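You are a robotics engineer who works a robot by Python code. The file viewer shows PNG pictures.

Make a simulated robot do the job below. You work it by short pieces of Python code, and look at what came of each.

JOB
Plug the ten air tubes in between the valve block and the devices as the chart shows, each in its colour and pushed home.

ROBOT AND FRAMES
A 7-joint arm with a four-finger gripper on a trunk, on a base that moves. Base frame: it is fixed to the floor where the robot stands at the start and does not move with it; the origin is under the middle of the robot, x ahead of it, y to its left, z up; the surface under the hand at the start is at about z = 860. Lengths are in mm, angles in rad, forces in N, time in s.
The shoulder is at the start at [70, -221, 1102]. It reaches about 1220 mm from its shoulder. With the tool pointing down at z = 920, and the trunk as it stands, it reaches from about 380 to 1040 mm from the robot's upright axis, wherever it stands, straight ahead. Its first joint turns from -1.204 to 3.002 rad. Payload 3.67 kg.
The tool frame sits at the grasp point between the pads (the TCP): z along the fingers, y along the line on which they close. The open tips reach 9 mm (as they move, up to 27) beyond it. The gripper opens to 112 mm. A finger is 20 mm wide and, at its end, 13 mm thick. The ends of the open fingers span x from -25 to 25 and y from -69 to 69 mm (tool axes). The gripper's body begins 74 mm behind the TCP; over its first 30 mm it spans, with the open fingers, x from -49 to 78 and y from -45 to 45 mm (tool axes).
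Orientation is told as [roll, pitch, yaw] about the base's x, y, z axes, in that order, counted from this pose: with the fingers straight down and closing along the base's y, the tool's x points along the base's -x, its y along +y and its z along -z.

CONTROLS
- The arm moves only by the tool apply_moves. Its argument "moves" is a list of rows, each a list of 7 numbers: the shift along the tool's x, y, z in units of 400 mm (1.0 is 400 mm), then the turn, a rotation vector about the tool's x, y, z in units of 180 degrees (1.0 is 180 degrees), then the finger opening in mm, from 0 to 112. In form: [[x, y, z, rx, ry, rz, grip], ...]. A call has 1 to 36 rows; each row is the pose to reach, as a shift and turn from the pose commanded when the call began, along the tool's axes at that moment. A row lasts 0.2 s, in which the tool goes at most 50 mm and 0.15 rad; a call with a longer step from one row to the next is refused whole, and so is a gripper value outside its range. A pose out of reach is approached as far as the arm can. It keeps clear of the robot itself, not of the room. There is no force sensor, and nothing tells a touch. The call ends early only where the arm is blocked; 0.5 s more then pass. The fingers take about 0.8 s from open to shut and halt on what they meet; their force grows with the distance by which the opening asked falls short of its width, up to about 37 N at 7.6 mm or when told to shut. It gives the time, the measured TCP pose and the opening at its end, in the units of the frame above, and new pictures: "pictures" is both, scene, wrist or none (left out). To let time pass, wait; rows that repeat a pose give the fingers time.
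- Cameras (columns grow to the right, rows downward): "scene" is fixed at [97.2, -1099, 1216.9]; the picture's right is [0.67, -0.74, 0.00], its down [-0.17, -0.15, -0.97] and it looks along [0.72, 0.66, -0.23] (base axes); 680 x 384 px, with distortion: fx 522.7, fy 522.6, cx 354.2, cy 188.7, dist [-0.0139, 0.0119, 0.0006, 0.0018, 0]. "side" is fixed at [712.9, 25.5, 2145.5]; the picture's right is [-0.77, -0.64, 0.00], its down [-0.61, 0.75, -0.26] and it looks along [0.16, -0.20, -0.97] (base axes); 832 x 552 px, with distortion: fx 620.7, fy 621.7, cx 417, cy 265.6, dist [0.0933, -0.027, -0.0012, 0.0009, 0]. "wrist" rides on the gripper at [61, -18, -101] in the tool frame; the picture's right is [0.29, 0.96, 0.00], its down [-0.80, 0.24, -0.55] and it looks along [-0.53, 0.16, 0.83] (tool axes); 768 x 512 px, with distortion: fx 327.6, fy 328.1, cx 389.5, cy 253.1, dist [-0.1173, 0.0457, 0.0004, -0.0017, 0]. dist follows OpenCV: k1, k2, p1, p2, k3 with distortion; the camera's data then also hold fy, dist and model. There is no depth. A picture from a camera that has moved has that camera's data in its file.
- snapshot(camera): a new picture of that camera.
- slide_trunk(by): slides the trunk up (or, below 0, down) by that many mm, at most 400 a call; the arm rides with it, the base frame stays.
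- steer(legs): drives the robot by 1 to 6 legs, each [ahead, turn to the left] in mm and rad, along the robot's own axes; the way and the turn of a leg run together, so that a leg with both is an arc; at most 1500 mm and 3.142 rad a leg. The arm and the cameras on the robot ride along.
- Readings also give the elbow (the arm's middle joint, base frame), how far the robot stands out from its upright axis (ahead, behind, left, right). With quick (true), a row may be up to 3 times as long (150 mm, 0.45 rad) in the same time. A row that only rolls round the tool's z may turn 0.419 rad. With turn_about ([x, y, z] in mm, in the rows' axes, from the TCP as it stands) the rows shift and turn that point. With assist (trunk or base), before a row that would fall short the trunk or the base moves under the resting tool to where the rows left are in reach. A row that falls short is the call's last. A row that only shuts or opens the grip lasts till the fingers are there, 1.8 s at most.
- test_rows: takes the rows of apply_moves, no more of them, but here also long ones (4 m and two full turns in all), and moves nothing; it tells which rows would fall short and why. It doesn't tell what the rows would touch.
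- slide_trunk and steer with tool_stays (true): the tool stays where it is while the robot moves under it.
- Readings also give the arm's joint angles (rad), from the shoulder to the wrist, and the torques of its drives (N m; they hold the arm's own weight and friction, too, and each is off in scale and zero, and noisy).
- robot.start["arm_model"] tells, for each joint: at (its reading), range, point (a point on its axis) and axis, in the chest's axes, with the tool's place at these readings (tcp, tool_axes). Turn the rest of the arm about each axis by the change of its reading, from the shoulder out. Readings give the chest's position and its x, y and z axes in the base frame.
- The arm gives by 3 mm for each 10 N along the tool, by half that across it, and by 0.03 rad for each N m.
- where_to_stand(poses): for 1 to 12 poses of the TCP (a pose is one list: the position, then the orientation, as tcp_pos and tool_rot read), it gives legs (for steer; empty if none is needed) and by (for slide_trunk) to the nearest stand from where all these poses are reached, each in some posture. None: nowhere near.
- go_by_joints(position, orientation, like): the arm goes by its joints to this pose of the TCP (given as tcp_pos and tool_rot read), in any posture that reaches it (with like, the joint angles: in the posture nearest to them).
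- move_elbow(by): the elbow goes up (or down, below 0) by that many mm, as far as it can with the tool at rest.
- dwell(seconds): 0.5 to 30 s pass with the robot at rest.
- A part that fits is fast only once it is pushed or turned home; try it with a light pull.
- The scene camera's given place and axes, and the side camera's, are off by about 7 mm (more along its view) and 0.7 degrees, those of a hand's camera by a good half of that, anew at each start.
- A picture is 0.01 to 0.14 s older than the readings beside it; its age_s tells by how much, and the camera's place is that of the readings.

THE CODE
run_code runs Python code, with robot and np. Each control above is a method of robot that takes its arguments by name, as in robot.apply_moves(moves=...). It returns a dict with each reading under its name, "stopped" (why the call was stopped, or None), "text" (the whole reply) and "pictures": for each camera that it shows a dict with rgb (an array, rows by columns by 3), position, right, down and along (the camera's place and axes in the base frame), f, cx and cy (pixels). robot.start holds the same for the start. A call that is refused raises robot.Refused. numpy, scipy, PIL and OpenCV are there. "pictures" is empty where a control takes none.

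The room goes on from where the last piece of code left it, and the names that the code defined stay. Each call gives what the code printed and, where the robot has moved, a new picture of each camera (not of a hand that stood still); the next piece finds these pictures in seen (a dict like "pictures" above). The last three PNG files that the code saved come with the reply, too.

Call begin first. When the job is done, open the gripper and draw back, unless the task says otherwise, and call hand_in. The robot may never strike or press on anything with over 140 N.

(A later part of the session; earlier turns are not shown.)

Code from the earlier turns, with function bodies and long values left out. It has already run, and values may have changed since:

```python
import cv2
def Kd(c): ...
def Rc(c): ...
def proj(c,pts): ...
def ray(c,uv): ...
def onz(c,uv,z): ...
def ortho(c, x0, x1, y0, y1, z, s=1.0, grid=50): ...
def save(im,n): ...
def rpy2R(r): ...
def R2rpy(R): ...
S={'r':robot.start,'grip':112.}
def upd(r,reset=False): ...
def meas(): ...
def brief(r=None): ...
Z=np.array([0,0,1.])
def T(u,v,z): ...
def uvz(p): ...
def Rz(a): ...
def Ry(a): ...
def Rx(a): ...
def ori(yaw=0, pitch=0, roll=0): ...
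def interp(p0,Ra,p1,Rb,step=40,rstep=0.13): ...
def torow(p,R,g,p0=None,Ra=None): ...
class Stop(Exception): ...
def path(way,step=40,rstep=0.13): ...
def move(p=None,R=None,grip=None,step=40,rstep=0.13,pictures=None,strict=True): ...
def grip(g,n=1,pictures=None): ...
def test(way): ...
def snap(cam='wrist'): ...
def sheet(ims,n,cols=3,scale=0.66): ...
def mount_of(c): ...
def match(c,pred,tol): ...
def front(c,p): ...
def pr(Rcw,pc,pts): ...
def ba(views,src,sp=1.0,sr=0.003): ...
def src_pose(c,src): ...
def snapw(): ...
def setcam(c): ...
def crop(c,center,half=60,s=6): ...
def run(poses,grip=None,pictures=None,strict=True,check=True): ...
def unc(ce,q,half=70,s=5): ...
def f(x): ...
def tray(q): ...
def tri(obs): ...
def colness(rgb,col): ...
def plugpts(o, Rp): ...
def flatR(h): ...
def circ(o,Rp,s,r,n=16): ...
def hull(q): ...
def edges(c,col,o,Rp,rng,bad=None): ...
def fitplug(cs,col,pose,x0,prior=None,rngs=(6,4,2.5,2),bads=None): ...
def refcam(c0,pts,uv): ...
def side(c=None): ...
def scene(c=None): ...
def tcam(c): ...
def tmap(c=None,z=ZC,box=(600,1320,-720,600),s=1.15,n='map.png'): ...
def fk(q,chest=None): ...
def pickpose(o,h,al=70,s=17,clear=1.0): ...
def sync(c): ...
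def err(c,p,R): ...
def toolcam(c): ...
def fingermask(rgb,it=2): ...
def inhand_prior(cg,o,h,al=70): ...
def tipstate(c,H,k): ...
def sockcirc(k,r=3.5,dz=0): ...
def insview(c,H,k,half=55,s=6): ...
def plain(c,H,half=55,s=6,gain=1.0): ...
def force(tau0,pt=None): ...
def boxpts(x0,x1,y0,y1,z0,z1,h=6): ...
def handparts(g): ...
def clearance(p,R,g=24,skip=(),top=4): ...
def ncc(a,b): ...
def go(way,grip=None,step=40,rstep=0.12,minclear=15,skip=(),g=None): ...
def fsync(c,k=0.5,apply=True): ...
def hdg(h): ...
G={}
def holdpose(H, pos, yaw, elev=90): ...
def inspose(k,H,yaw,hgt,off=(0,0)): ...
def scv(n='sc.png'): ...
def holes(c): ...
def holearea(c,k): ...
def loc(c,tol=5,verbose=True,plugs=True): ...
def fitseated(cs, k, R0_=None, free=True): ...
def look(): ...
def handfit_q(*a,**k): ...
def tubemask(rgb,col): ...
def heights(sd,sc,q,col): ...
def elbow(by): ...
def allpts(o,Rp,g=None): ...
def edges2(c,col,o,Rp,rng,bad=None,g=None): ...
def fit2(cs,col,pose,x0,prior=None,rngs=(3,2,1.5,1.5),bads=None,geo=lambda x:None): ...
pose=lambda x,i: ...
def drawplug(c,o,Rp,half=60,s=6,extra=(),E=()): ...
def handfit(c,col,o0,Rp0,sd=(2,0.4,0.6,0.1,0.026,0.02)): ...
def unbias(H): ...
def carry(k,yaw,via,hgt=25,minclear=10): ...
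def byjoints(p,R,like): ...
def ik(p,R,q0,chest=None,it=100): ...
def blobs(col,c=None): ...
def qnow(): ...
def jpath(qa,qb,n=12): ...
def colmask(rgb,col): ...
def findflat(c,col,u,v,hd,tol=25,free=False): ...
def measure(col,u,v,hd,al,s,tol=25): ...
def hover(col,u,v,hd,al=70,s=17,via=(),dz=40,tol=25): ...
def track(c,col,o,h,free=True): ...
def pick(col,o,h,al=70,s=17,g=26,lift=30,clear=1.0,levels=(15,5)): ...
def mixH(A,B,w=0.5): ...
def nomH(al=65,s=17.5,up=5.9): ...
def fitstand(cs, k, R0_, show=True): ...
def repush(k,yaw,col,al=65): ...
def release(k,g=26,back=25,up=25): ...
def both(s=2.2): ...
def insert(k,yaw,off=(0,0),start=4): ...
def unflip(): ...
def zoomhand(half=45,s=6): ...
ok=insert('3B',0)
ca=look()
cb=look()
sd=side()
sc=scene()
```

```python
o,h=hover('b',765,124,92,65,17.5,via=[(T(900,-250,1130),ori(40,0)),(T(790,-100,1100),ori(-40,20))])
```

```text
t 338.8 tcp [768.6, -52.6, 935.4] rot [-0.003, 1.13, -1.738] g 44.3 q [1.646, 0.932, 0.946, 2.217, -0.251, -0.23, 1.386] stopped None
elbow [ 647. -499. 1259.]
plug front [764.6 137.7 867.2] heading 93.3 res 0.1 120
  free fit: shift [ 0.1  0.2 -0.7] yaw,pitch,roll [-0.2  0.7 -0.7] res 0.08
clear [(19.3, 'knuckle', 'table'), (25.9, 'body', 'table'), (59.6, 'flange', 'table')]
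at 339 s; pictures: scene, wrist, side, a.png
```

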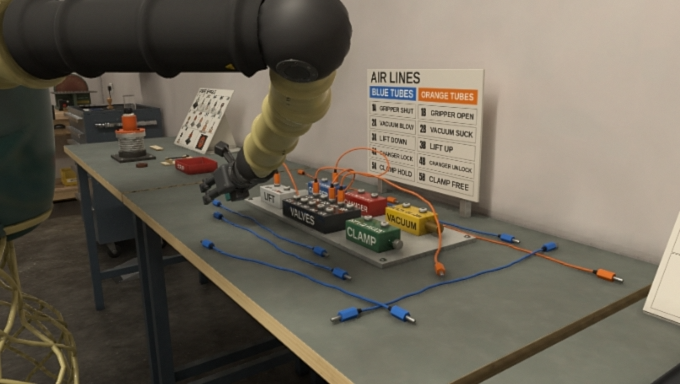

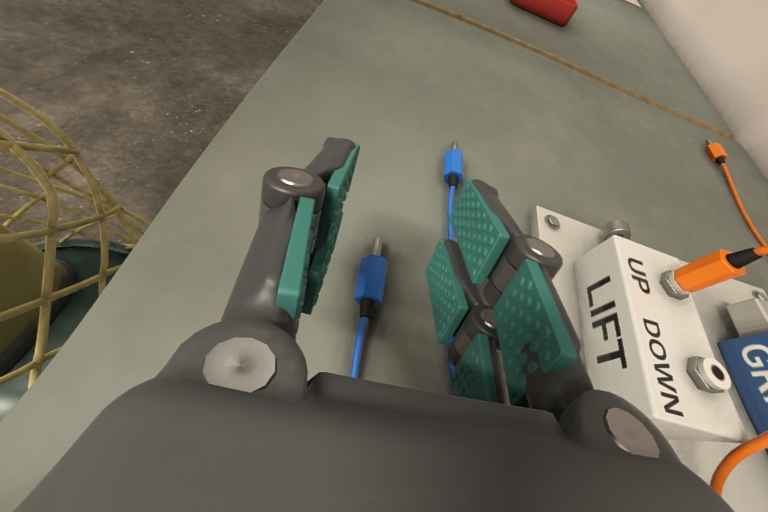

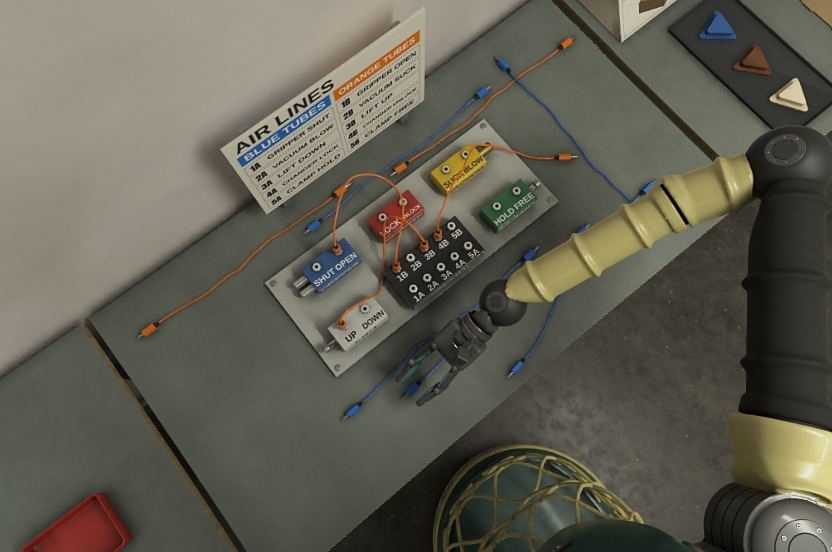

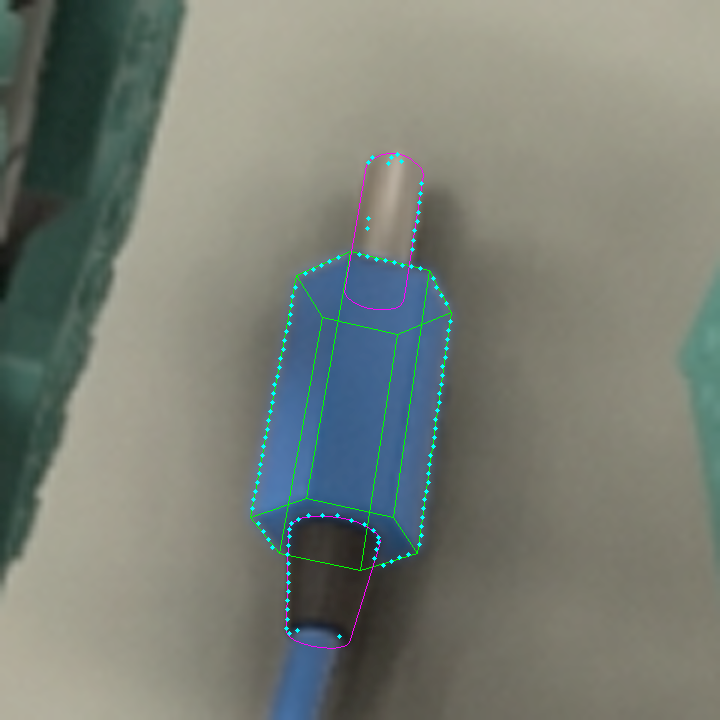

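```python
pick('b',o,h,65,17.5)
G['H']=mixH(G['H'],G['H0'],0.5)
c=carry('4A',-25,[(790,90,960,-90,45),(830,-10,985,-70,85),(890,-95,980,-30,90)]);save(both(),'sc.png')
```

```text
plug front [764.2 137.8 867.2] heading 93.2 res 0.10 n 128 | free dz -0.3 ypr [-0.   0.3 -1.3] res 0.09
 err (array([-2.22, -0.78,  0.8 ]), array([-0.0031,  0.0004, -0.0037]))
plug front [764.  137.9 867.2] heading 93.2 res 0.09 n 130 | free dz -0.1 ypr [ 0.  -0.2 -1.3] res 0.09
 err (array([-0.06,  0.55,  0.02]), array([-0.0024,  0.0018, -0.0017]))
 err (array([ 0.52,  0.09, -0.41]), array([-0.0013,  0.0007,  0.0026])) F [ 2.1  5.9 -1. ]
plug front [764.  137.3 867.2] heading 93.3 res 0.11 n 132 | free dz -0.2 ypr [-0.1  0.5 -1.4] res 0.09
width 16.0
width 16.0
hand: shift [ 0.8  -0.24 -0.19] turn deg [ 0.4 -0.2  0.5] res 0.12 97 tip [-5.240e+00 -4.000e-02  5.341e+01]
final clear [(4.3, 'finger', 'valve'), (5.1, 'finger', '3A'), (16.5, 'finger', '5A')]
t 349.5 tcp [853.3, -276.4, 988.6] rot [0.006, -0.433, -0.646] g 16.0 q [2.473, 0.126, 0.169, 2.241, -1.948, -0.417, 2.363] stopped None
elbow [ 661. -159. 1637.]
(array([ 2.36019863,  0.64831958, 23.79855334]), array([-0.26,  0.24])) 7
hand: shift [ 0.72 -0.24 -0.15] turn deg [ 2.8 -0.1  0.1] res 0.15 83 tip [-5.31  0.16 53.35]
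was [-5.290e+00 -5.000e-02  5.286e+01]
at 350 s; pictures: scene, wrist, side, a.png, b.png, sc.png
```

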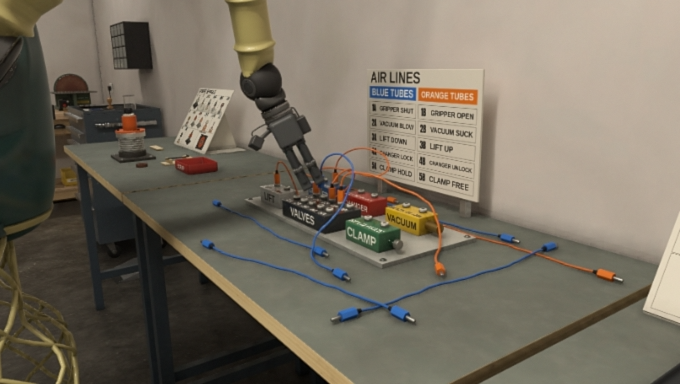

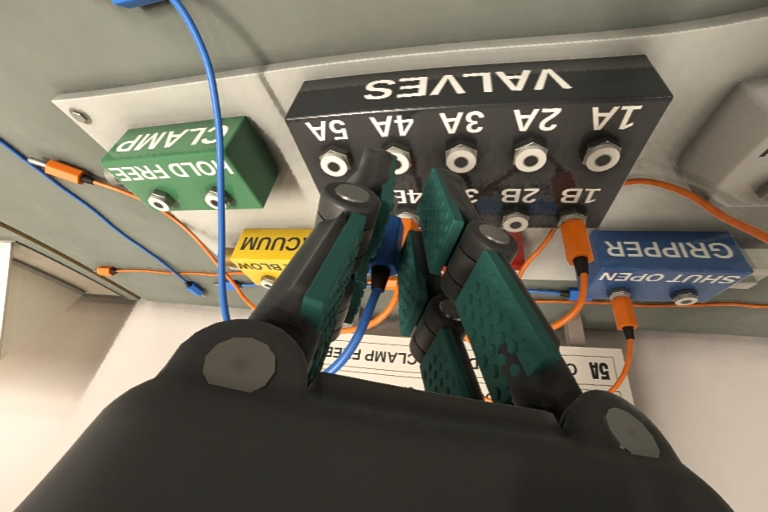

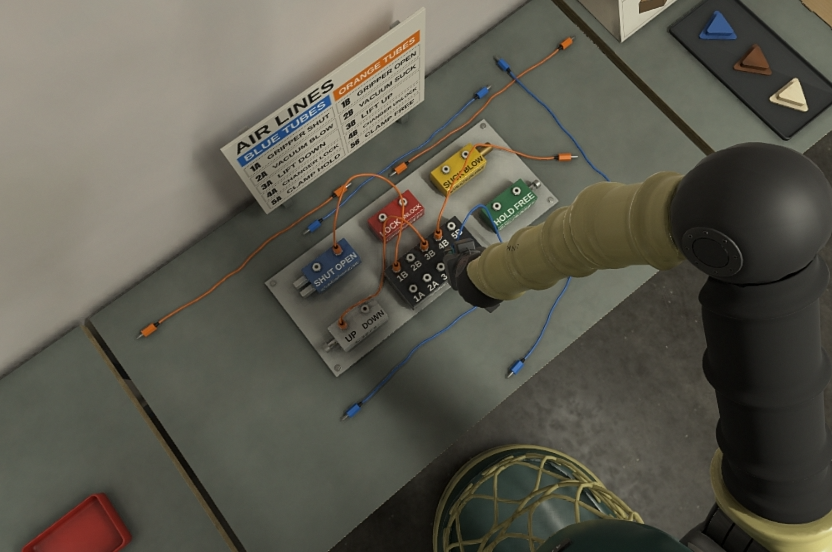

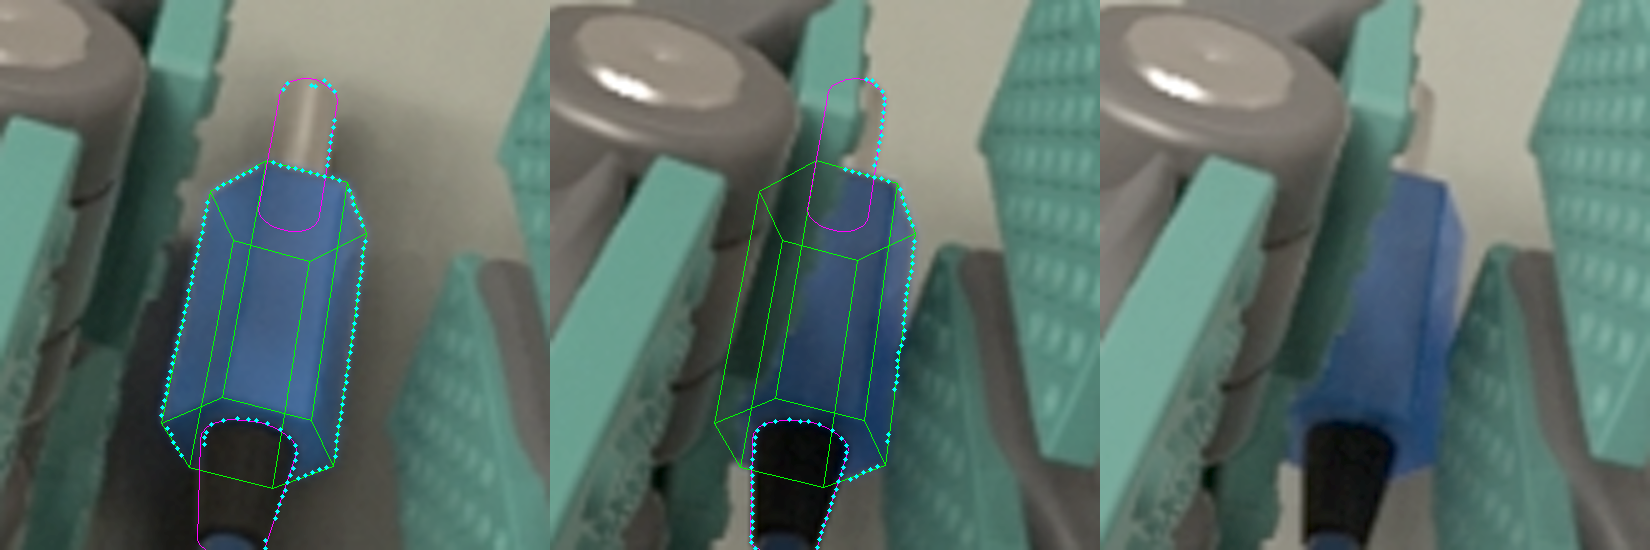

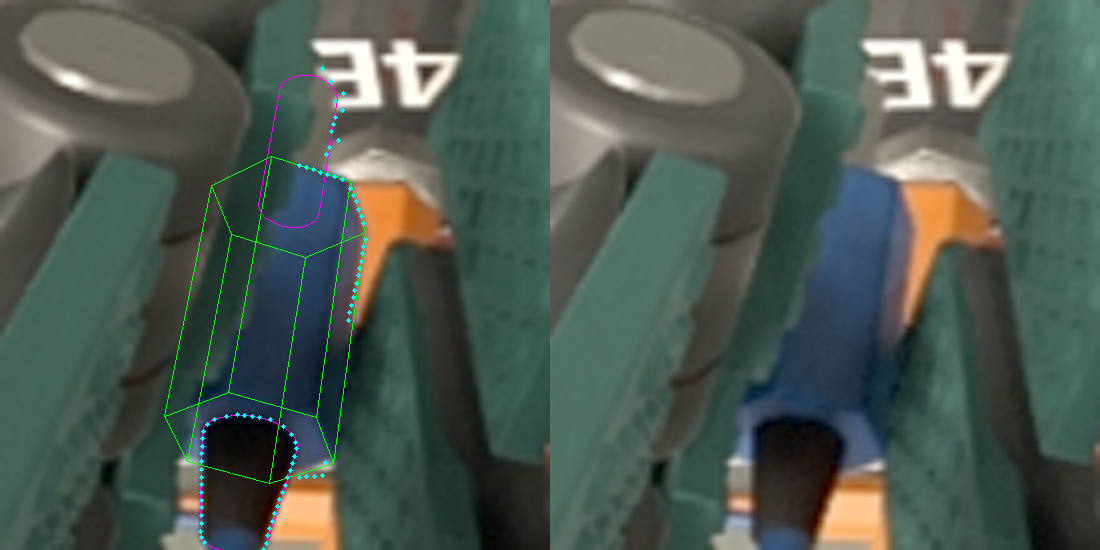

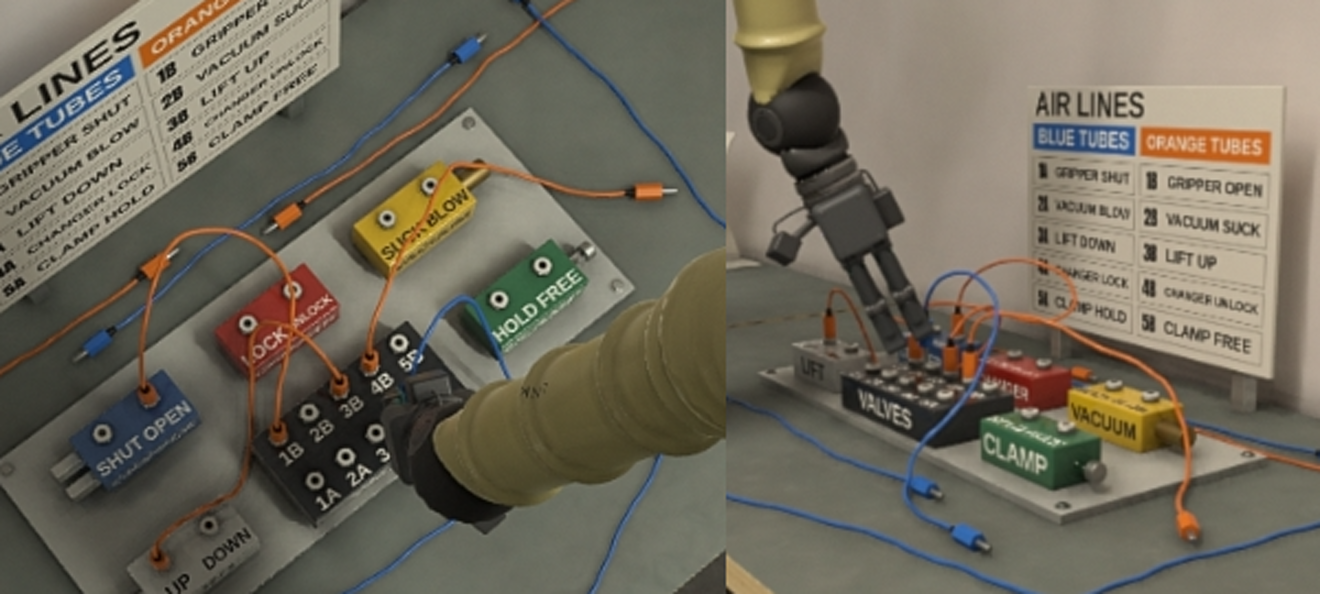

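```python
G['H']=mixH(G['H'],G['H3'],0.5)
ok=insert('4A',-25)
if ok:
    c=release('4A');go([(S['p']+G['x']*60+40*Z,None),(T(760,-100,1100),ori(10,0))]);brief();save(both(),'sc.png')
    o,h=hover('b',793,-360,-88,63,18,via=[(T(760,-280,1100),ori(70,35))])
```

```text
above [ 0.4  -0.91  3.2 ] [ 0.13 -0.01] 5
above [-0.35 -0.85  3.59] [0.13 0.04] 6
above [ 0.51 -0.37  3.34] [0.13 0.03] 6
-4 tip [ 0.63 -0.23 -4.13] refit [ 1.12 -0.27 -4.6 ] F [ 1.8 -2.9  1.6] w 16.0 n 6
-9 tip [ 0.65 -0.33 -9.11] refit [ 1.06 -0.25 -9.6 ] F [ 1.8 -2.6  1.5] w 16.0 n 4
-24 tip [  0.86  -0.27 -16.69] refit [  1.38  -0.35 -17.13] F [-0.6 -7.7 17.2] w 16.0 n 5
-13.5 tip [  0.74  -0.14 -16.72] refit [  1.18  -0.18 -17.14] F [ 1.5 -3.8 -6.6] w 16.0 n 5
-23 tip [  0.79  -0.23 -16.7 ] refit [  1.39  -0.39 -17.15] F [ -0.2 -11.7  14.9] w 16.0 n 5
4A HOME
4A offset [0.11 0.03 0.15] roll 51.7 tilt [-1.2 -1.9] res 0.21 98
t 363.3 tcp [724.5, -253.0, 1099.2] rot [0.005, 0.004, -0.023] g 25.6 q [2.714, 0.569, 0.335, 2.347, -0.993, -0.792, 0.763] stopped None
t 367.4 tcp [706.6, -498.9, 932.0] rot [-0.009, 1.097, 1.397] g 43.5 q [2.157, 0.339, 0.101, 2.185, -1.817, -1.37, -0.026] stopped None
elbow [ 739. -267. 1496.]
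plug front [ 791.3 -373.3  867.2] heading -90.0 res 0.1 124
  free fit: shift [-0.1 -0.4 -0.9] yaw,pitch,roll [-0.   1.2 -0.3] res 0.12
clear [(20.8, 'knuckle', 'table'), (29.8, 'body', 'table'), (49.5, 'body', 'plate')]
at 367 s; pictures: scene, wrist, side, sc.png, a.png
```

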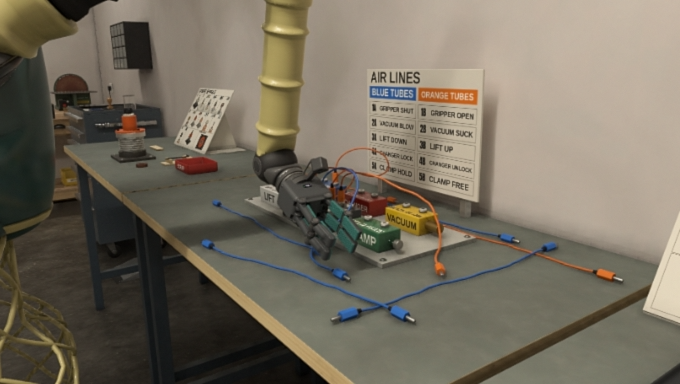

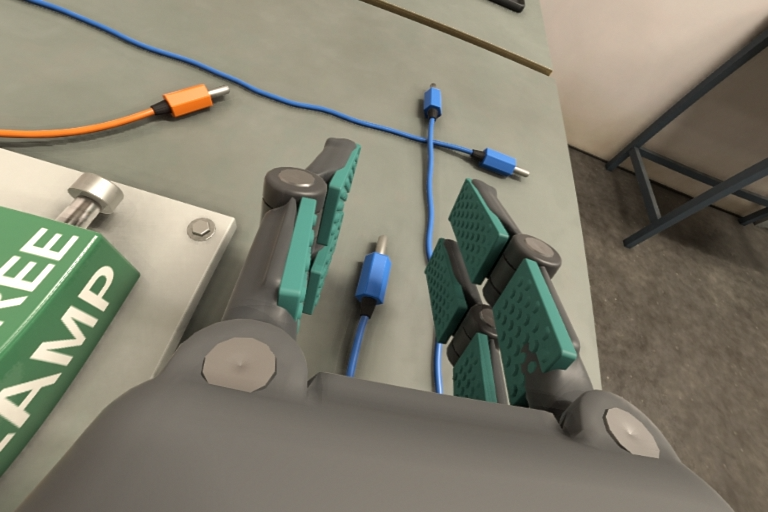

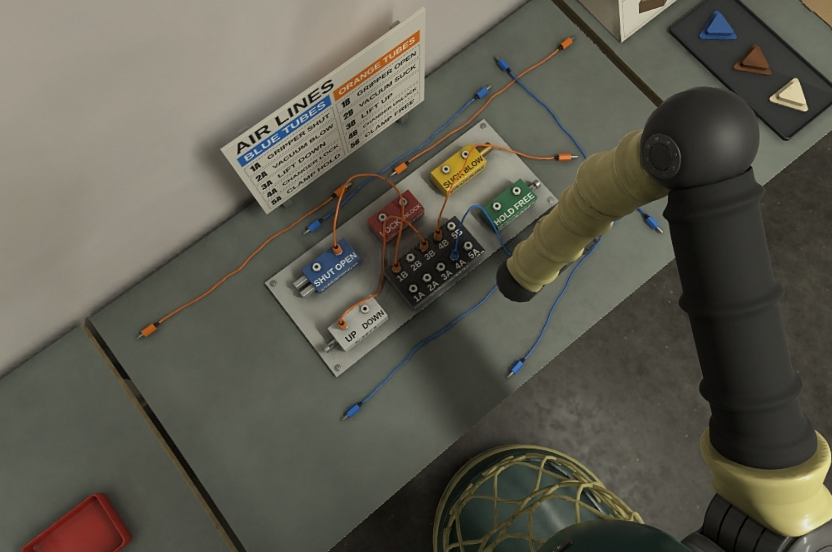

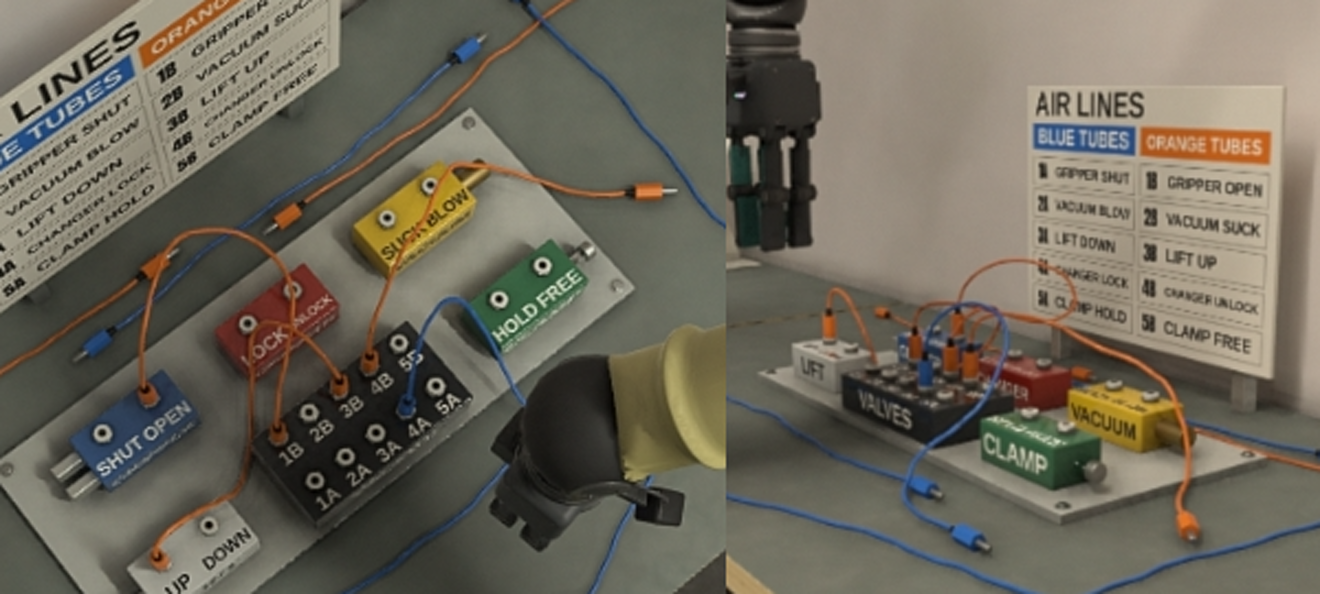

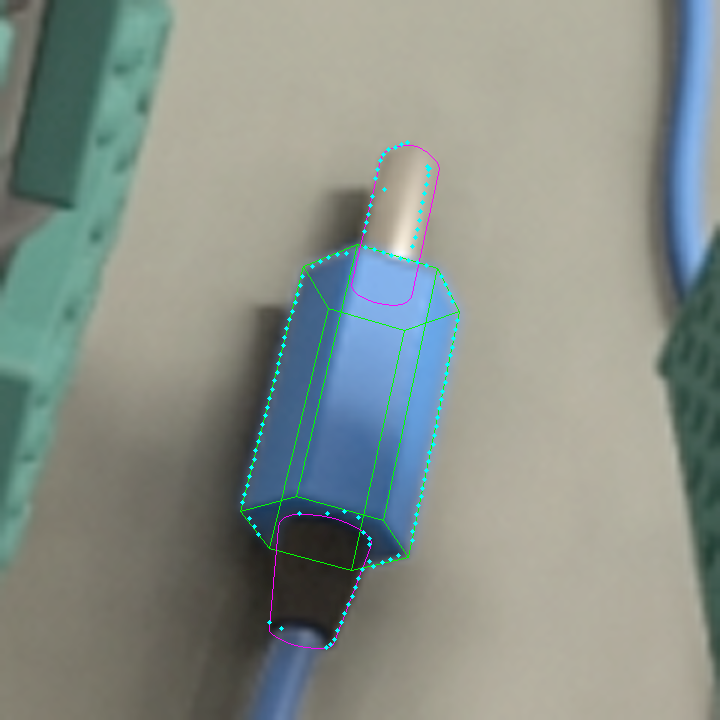

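```python
pick('b',o,h,63,18)
G['H']=H=mixH(G['H'],G['H0'],0.5)
for y in(90,100,110): print(y,clearance(*inspose('LOCK',H,y,-16),22,skip=['LOCK']))
ims=[]
for ws in[[(830,-400,970,90,40),(950,-370,1030,95,85)],[(1070,-240,1030,100,90),(1080,-150,975,100,90)]]:
    go([holdpose(H,T(*w[:3]),*w[3:]) for w in ws],step=20,rstep=0.1,minclear=10);ims.append(both())
sheet(ims,'b.png',1,1);brief()
```

```text
plug front [ 790.7 -373.6  867.2] heading -90.1 res 0.11 n 132 | free dz -0.4 ypr [ 0.1 -0.5 -1.5] res 0.12
 err (array([1.18, 0.33, 0.73]), array([-0.0014,  0.0034, -0.0012]))
plug front [ 791.5 -372.7  867.2] heading -90.1 res 0.30 n 127 | free dz -1.8 ypr [ 0.  -0.2  0.1] res 0.11
 err (array([ 0.81, -0.27, -1.2 ]), array([-0.0018,  0.0032,  0.0013]))
 err (array([-1.  , -0.81,  2.06]), array([-0.0021,  0.0045,  0.0003])) F [ 0.4 -0.7 -0.2]
plug front [ 791.2 -372.9  867.2] heading -90.1 res 0.27 n 121 | free dz -2.0 ypr [ 0.1 -0.4  0.2] res 0.13
width 15.8
width 15.8
hand: shift [ 1.27 -0.07 -0.46] turn deg [-1.1 -0.5 -0.1] res 0.19 73 tip [-5.06  0.12 54.59]
90 [(3.5, 'finger', 'chg'), (4.2, 'finger', 'UNLOCK'), (35.3, 'knuckle', 'UNLOCK'), (43.6, 'knuckle', 'chg')]
100 [(2.4, 'finger', 'UNLOCK'), (3.5, 'finger', 'chg'), (35.3, 'knuckle', 'UNLOCK'), (43.6, 'knuckle', 'chg')]
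110 [(-0.3, 'finger', 'UNLOCK'), (3.5, 'finger', 'chg'), (35.3, 'knuckle', 'UNLOCK'), (43.6, 'knuckle', 'chg')]
t 379.0 tcp [1024.5, -396.3, 1006.0] rot [0.001, -0.476, 1.541] g 15.8 q [2.032, 0.71, 0.663, 1.401, -0.536, -1.038, -1.6] stopped None
at 379 s; pictures: scene, wrist, side, a.png, b.png
```

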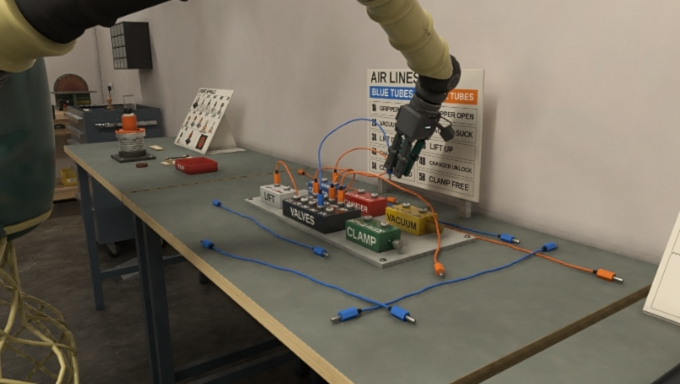

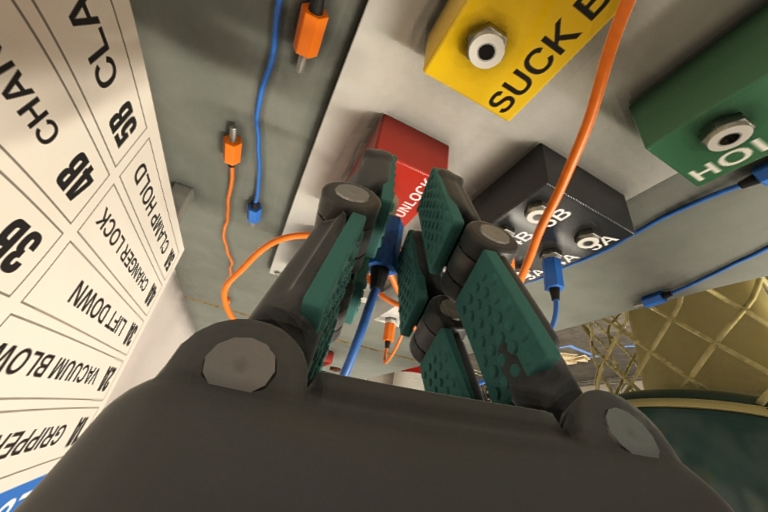

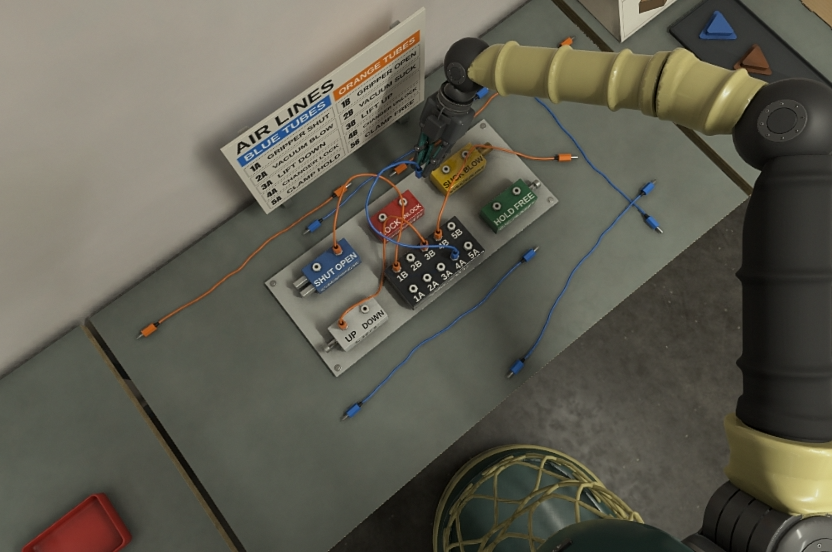

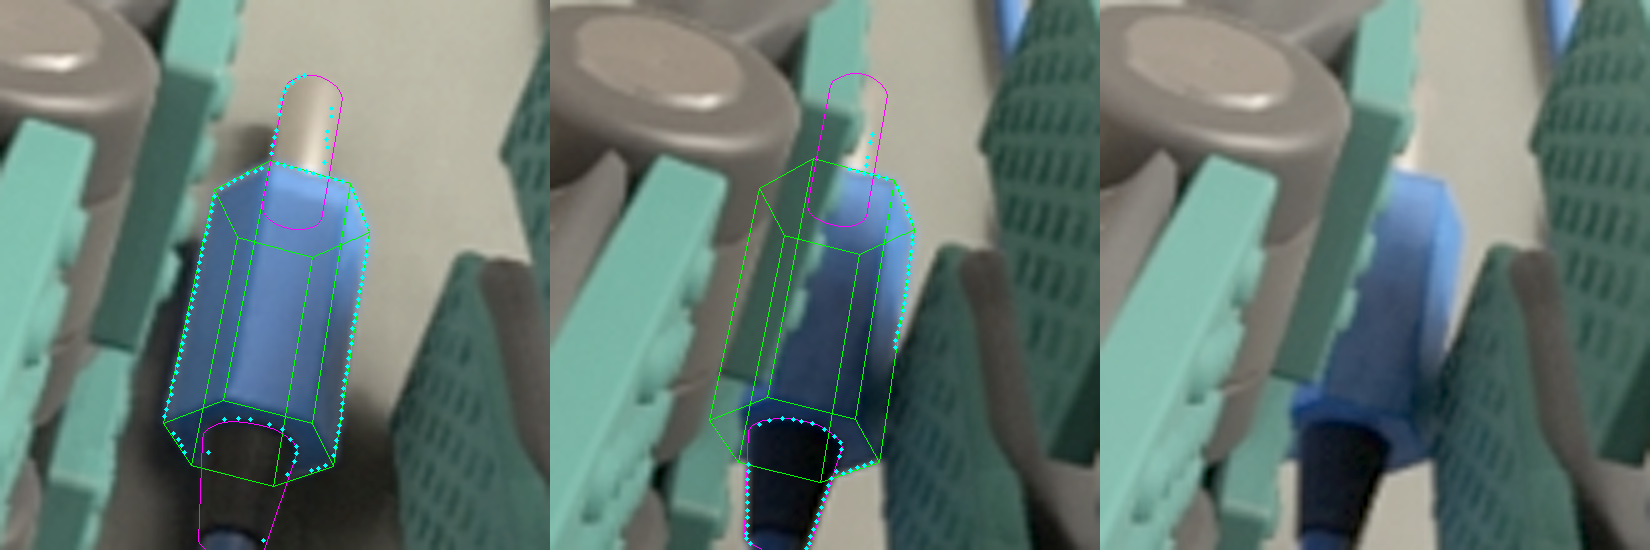

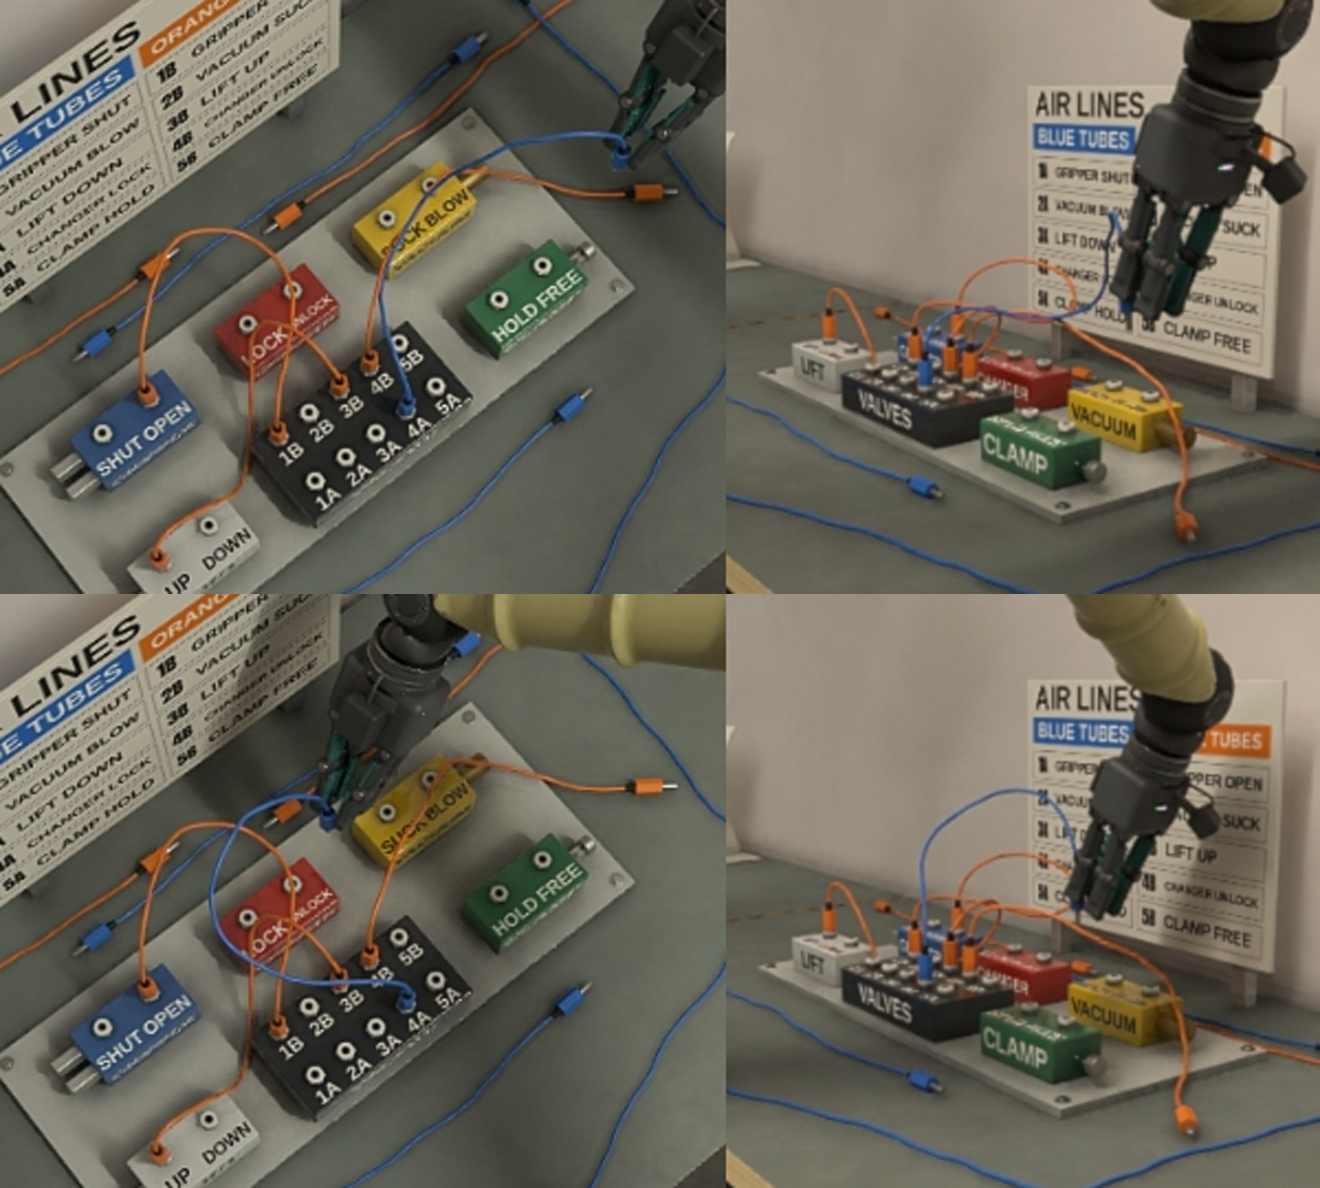

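```python
import inspect
brief()
save(both(),'x.png')
```

```text
t 379.0 tcp [1024.5, -396.3, 1006.0] rot [0.001, -0.476, 1.541] g 15.8 q [2.032, 0.71, 0.663, 1.401, -0.536, -1.038, -1.6] stopped None
at 379 s; pictures: x.png
```

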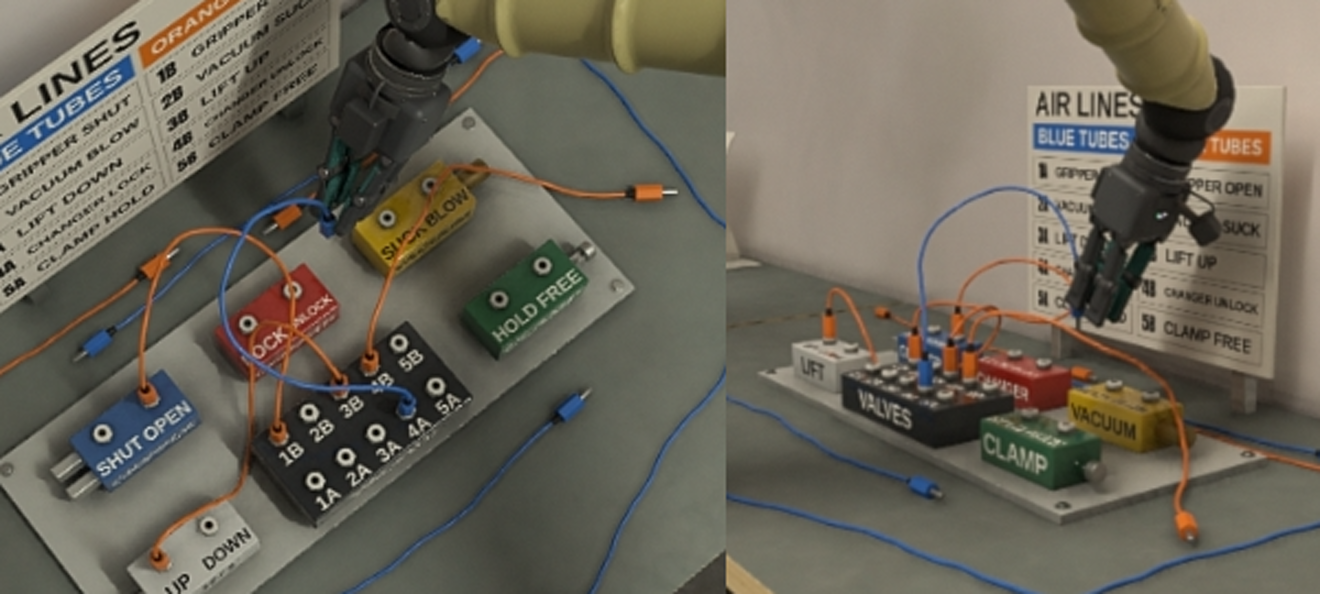

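```python
c=carry('LOCK',90,[(1077,-135,955,95,90),(1075,-100,950,92,90)],hgt=12,minclear=3)
save(both(),'x.png')
```

```text
final clear [(3.5, 'finger', 'UNLOCK'), (3.5, 'finger', 'chg'), (35.3, 'knuckle', 'UNLOCK')]
t 381.4 tcp [1032.7, -291.9, 977.8] rot [0.003, -0.476, 1.367] g 15.8 q [2.049, 0.609, 0.621, 1.545, -0.511, -0.785, -1.342] stopped None
elbow [ 713. -380. 1429.]
(array([-2.89346744,  0.68983796, 14.09321169]), array([-0.33,  0.27])) 7
hand: shift [ 1.2  -0.09 -0.46] turn deg [ 3.  -0.1  0.1] res 0.19 68 tip [-5.280e+00  5.000e-02  5.462e+01]
was [-5.180e+00  4.000e-02  5.381e+01]
at 382 s; pictures: scene, wrist, side, sc.png, b.png, x.png
```

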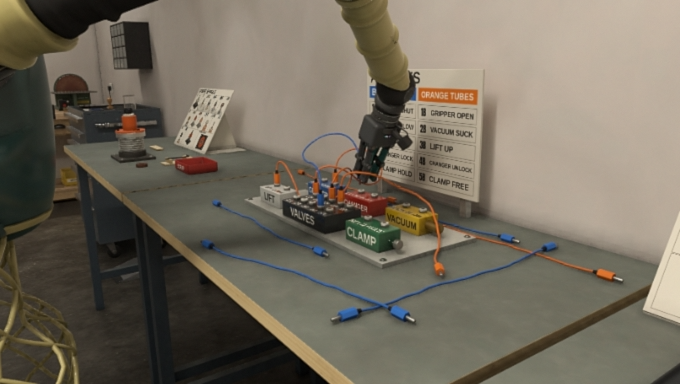

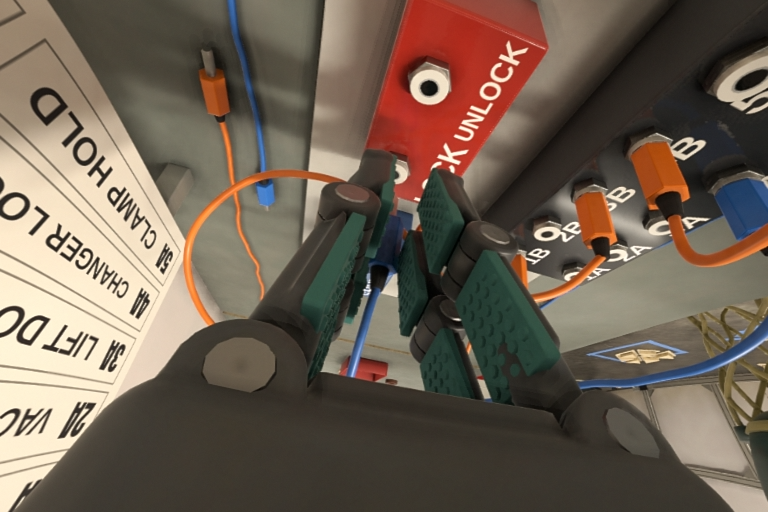

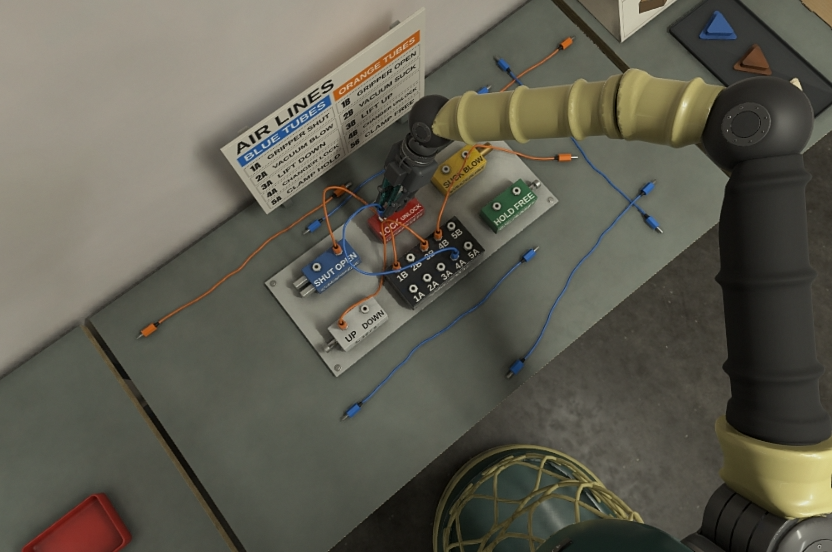

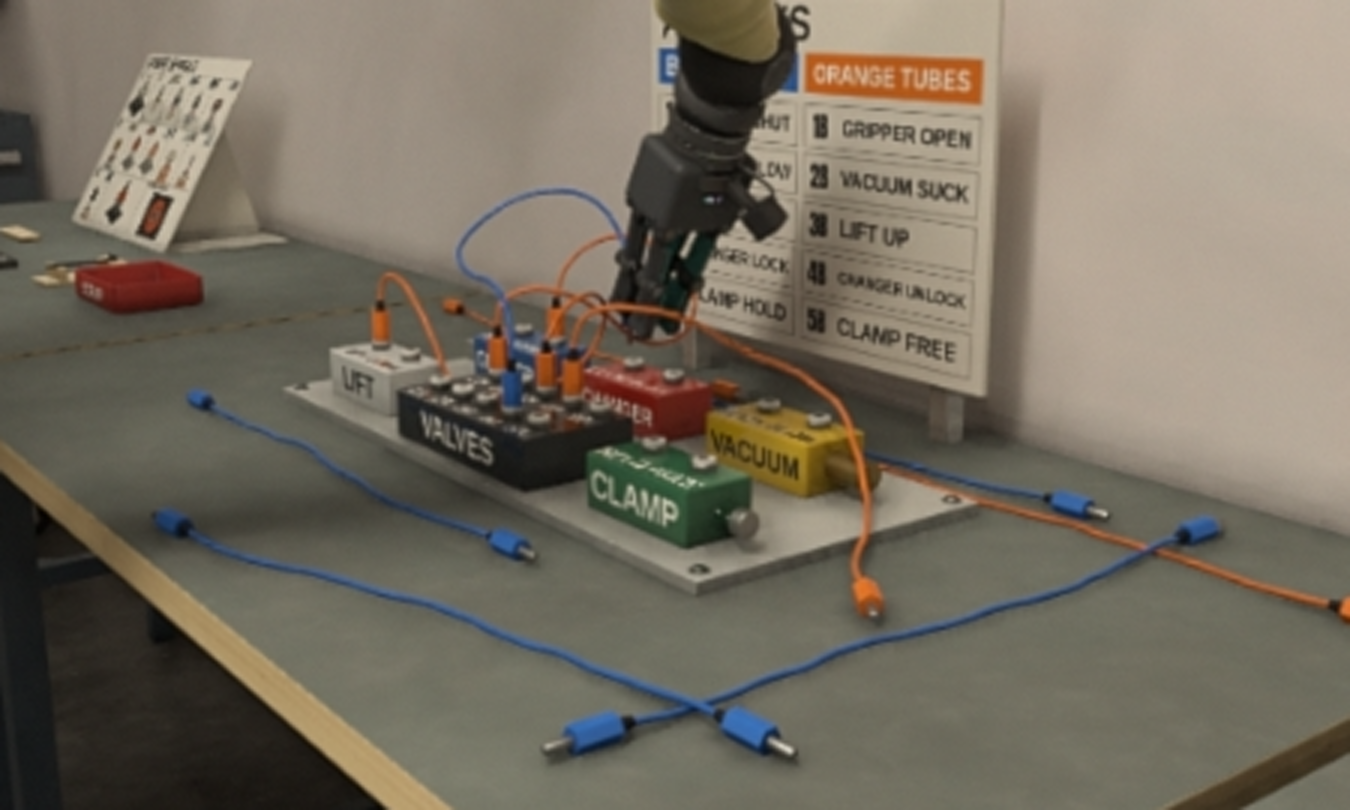

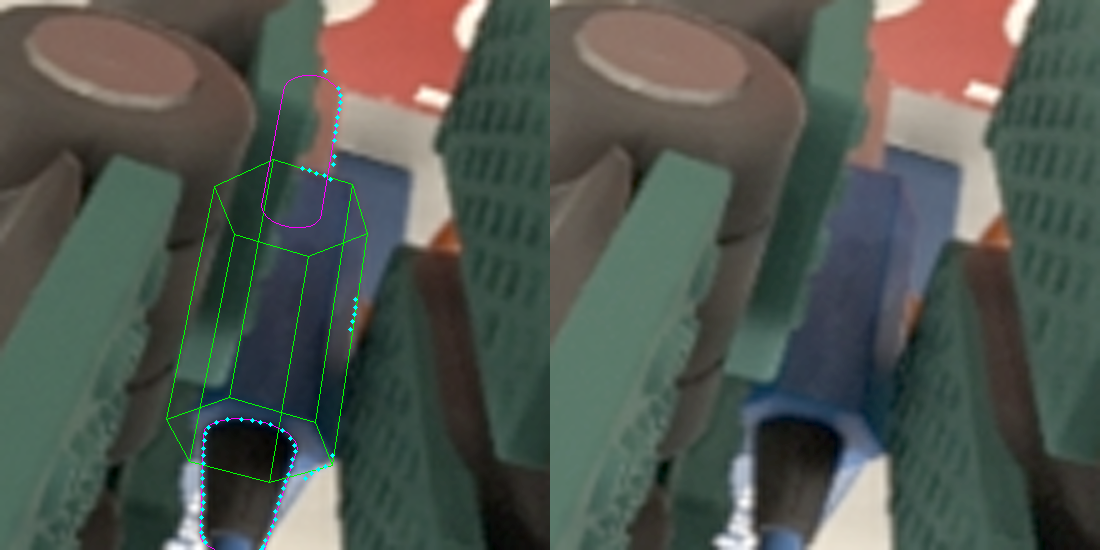

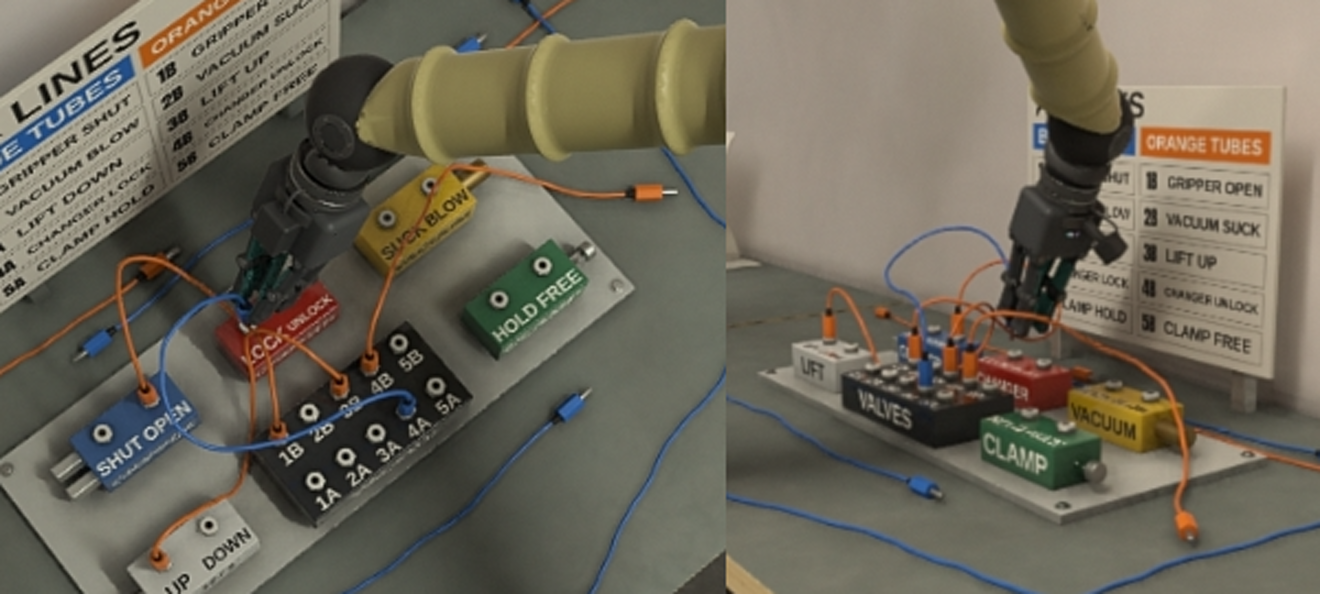

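```python
sc=scene();sd=side();c=look()
a=cv2.resize(sc['rgb'][140:210,320:410],None,fx=9,fy=9,interpolation=cv2.INTER_CUBIC)
b=cv2.resize(sd['rgb'][180:250,340:430],None,fx=9,fy=9,interpolation=cv2.INTER_CUBIC)
save(np.hstack([a,b]),'x.png')
save(cv2.resize(c['rgb'][130:360,300:620],None,fx=4,fy=4,interpolation=cv2.INTER_CUBIC),'a.png')
```

```text
at 382 s; pictures: x.png, a.png
```

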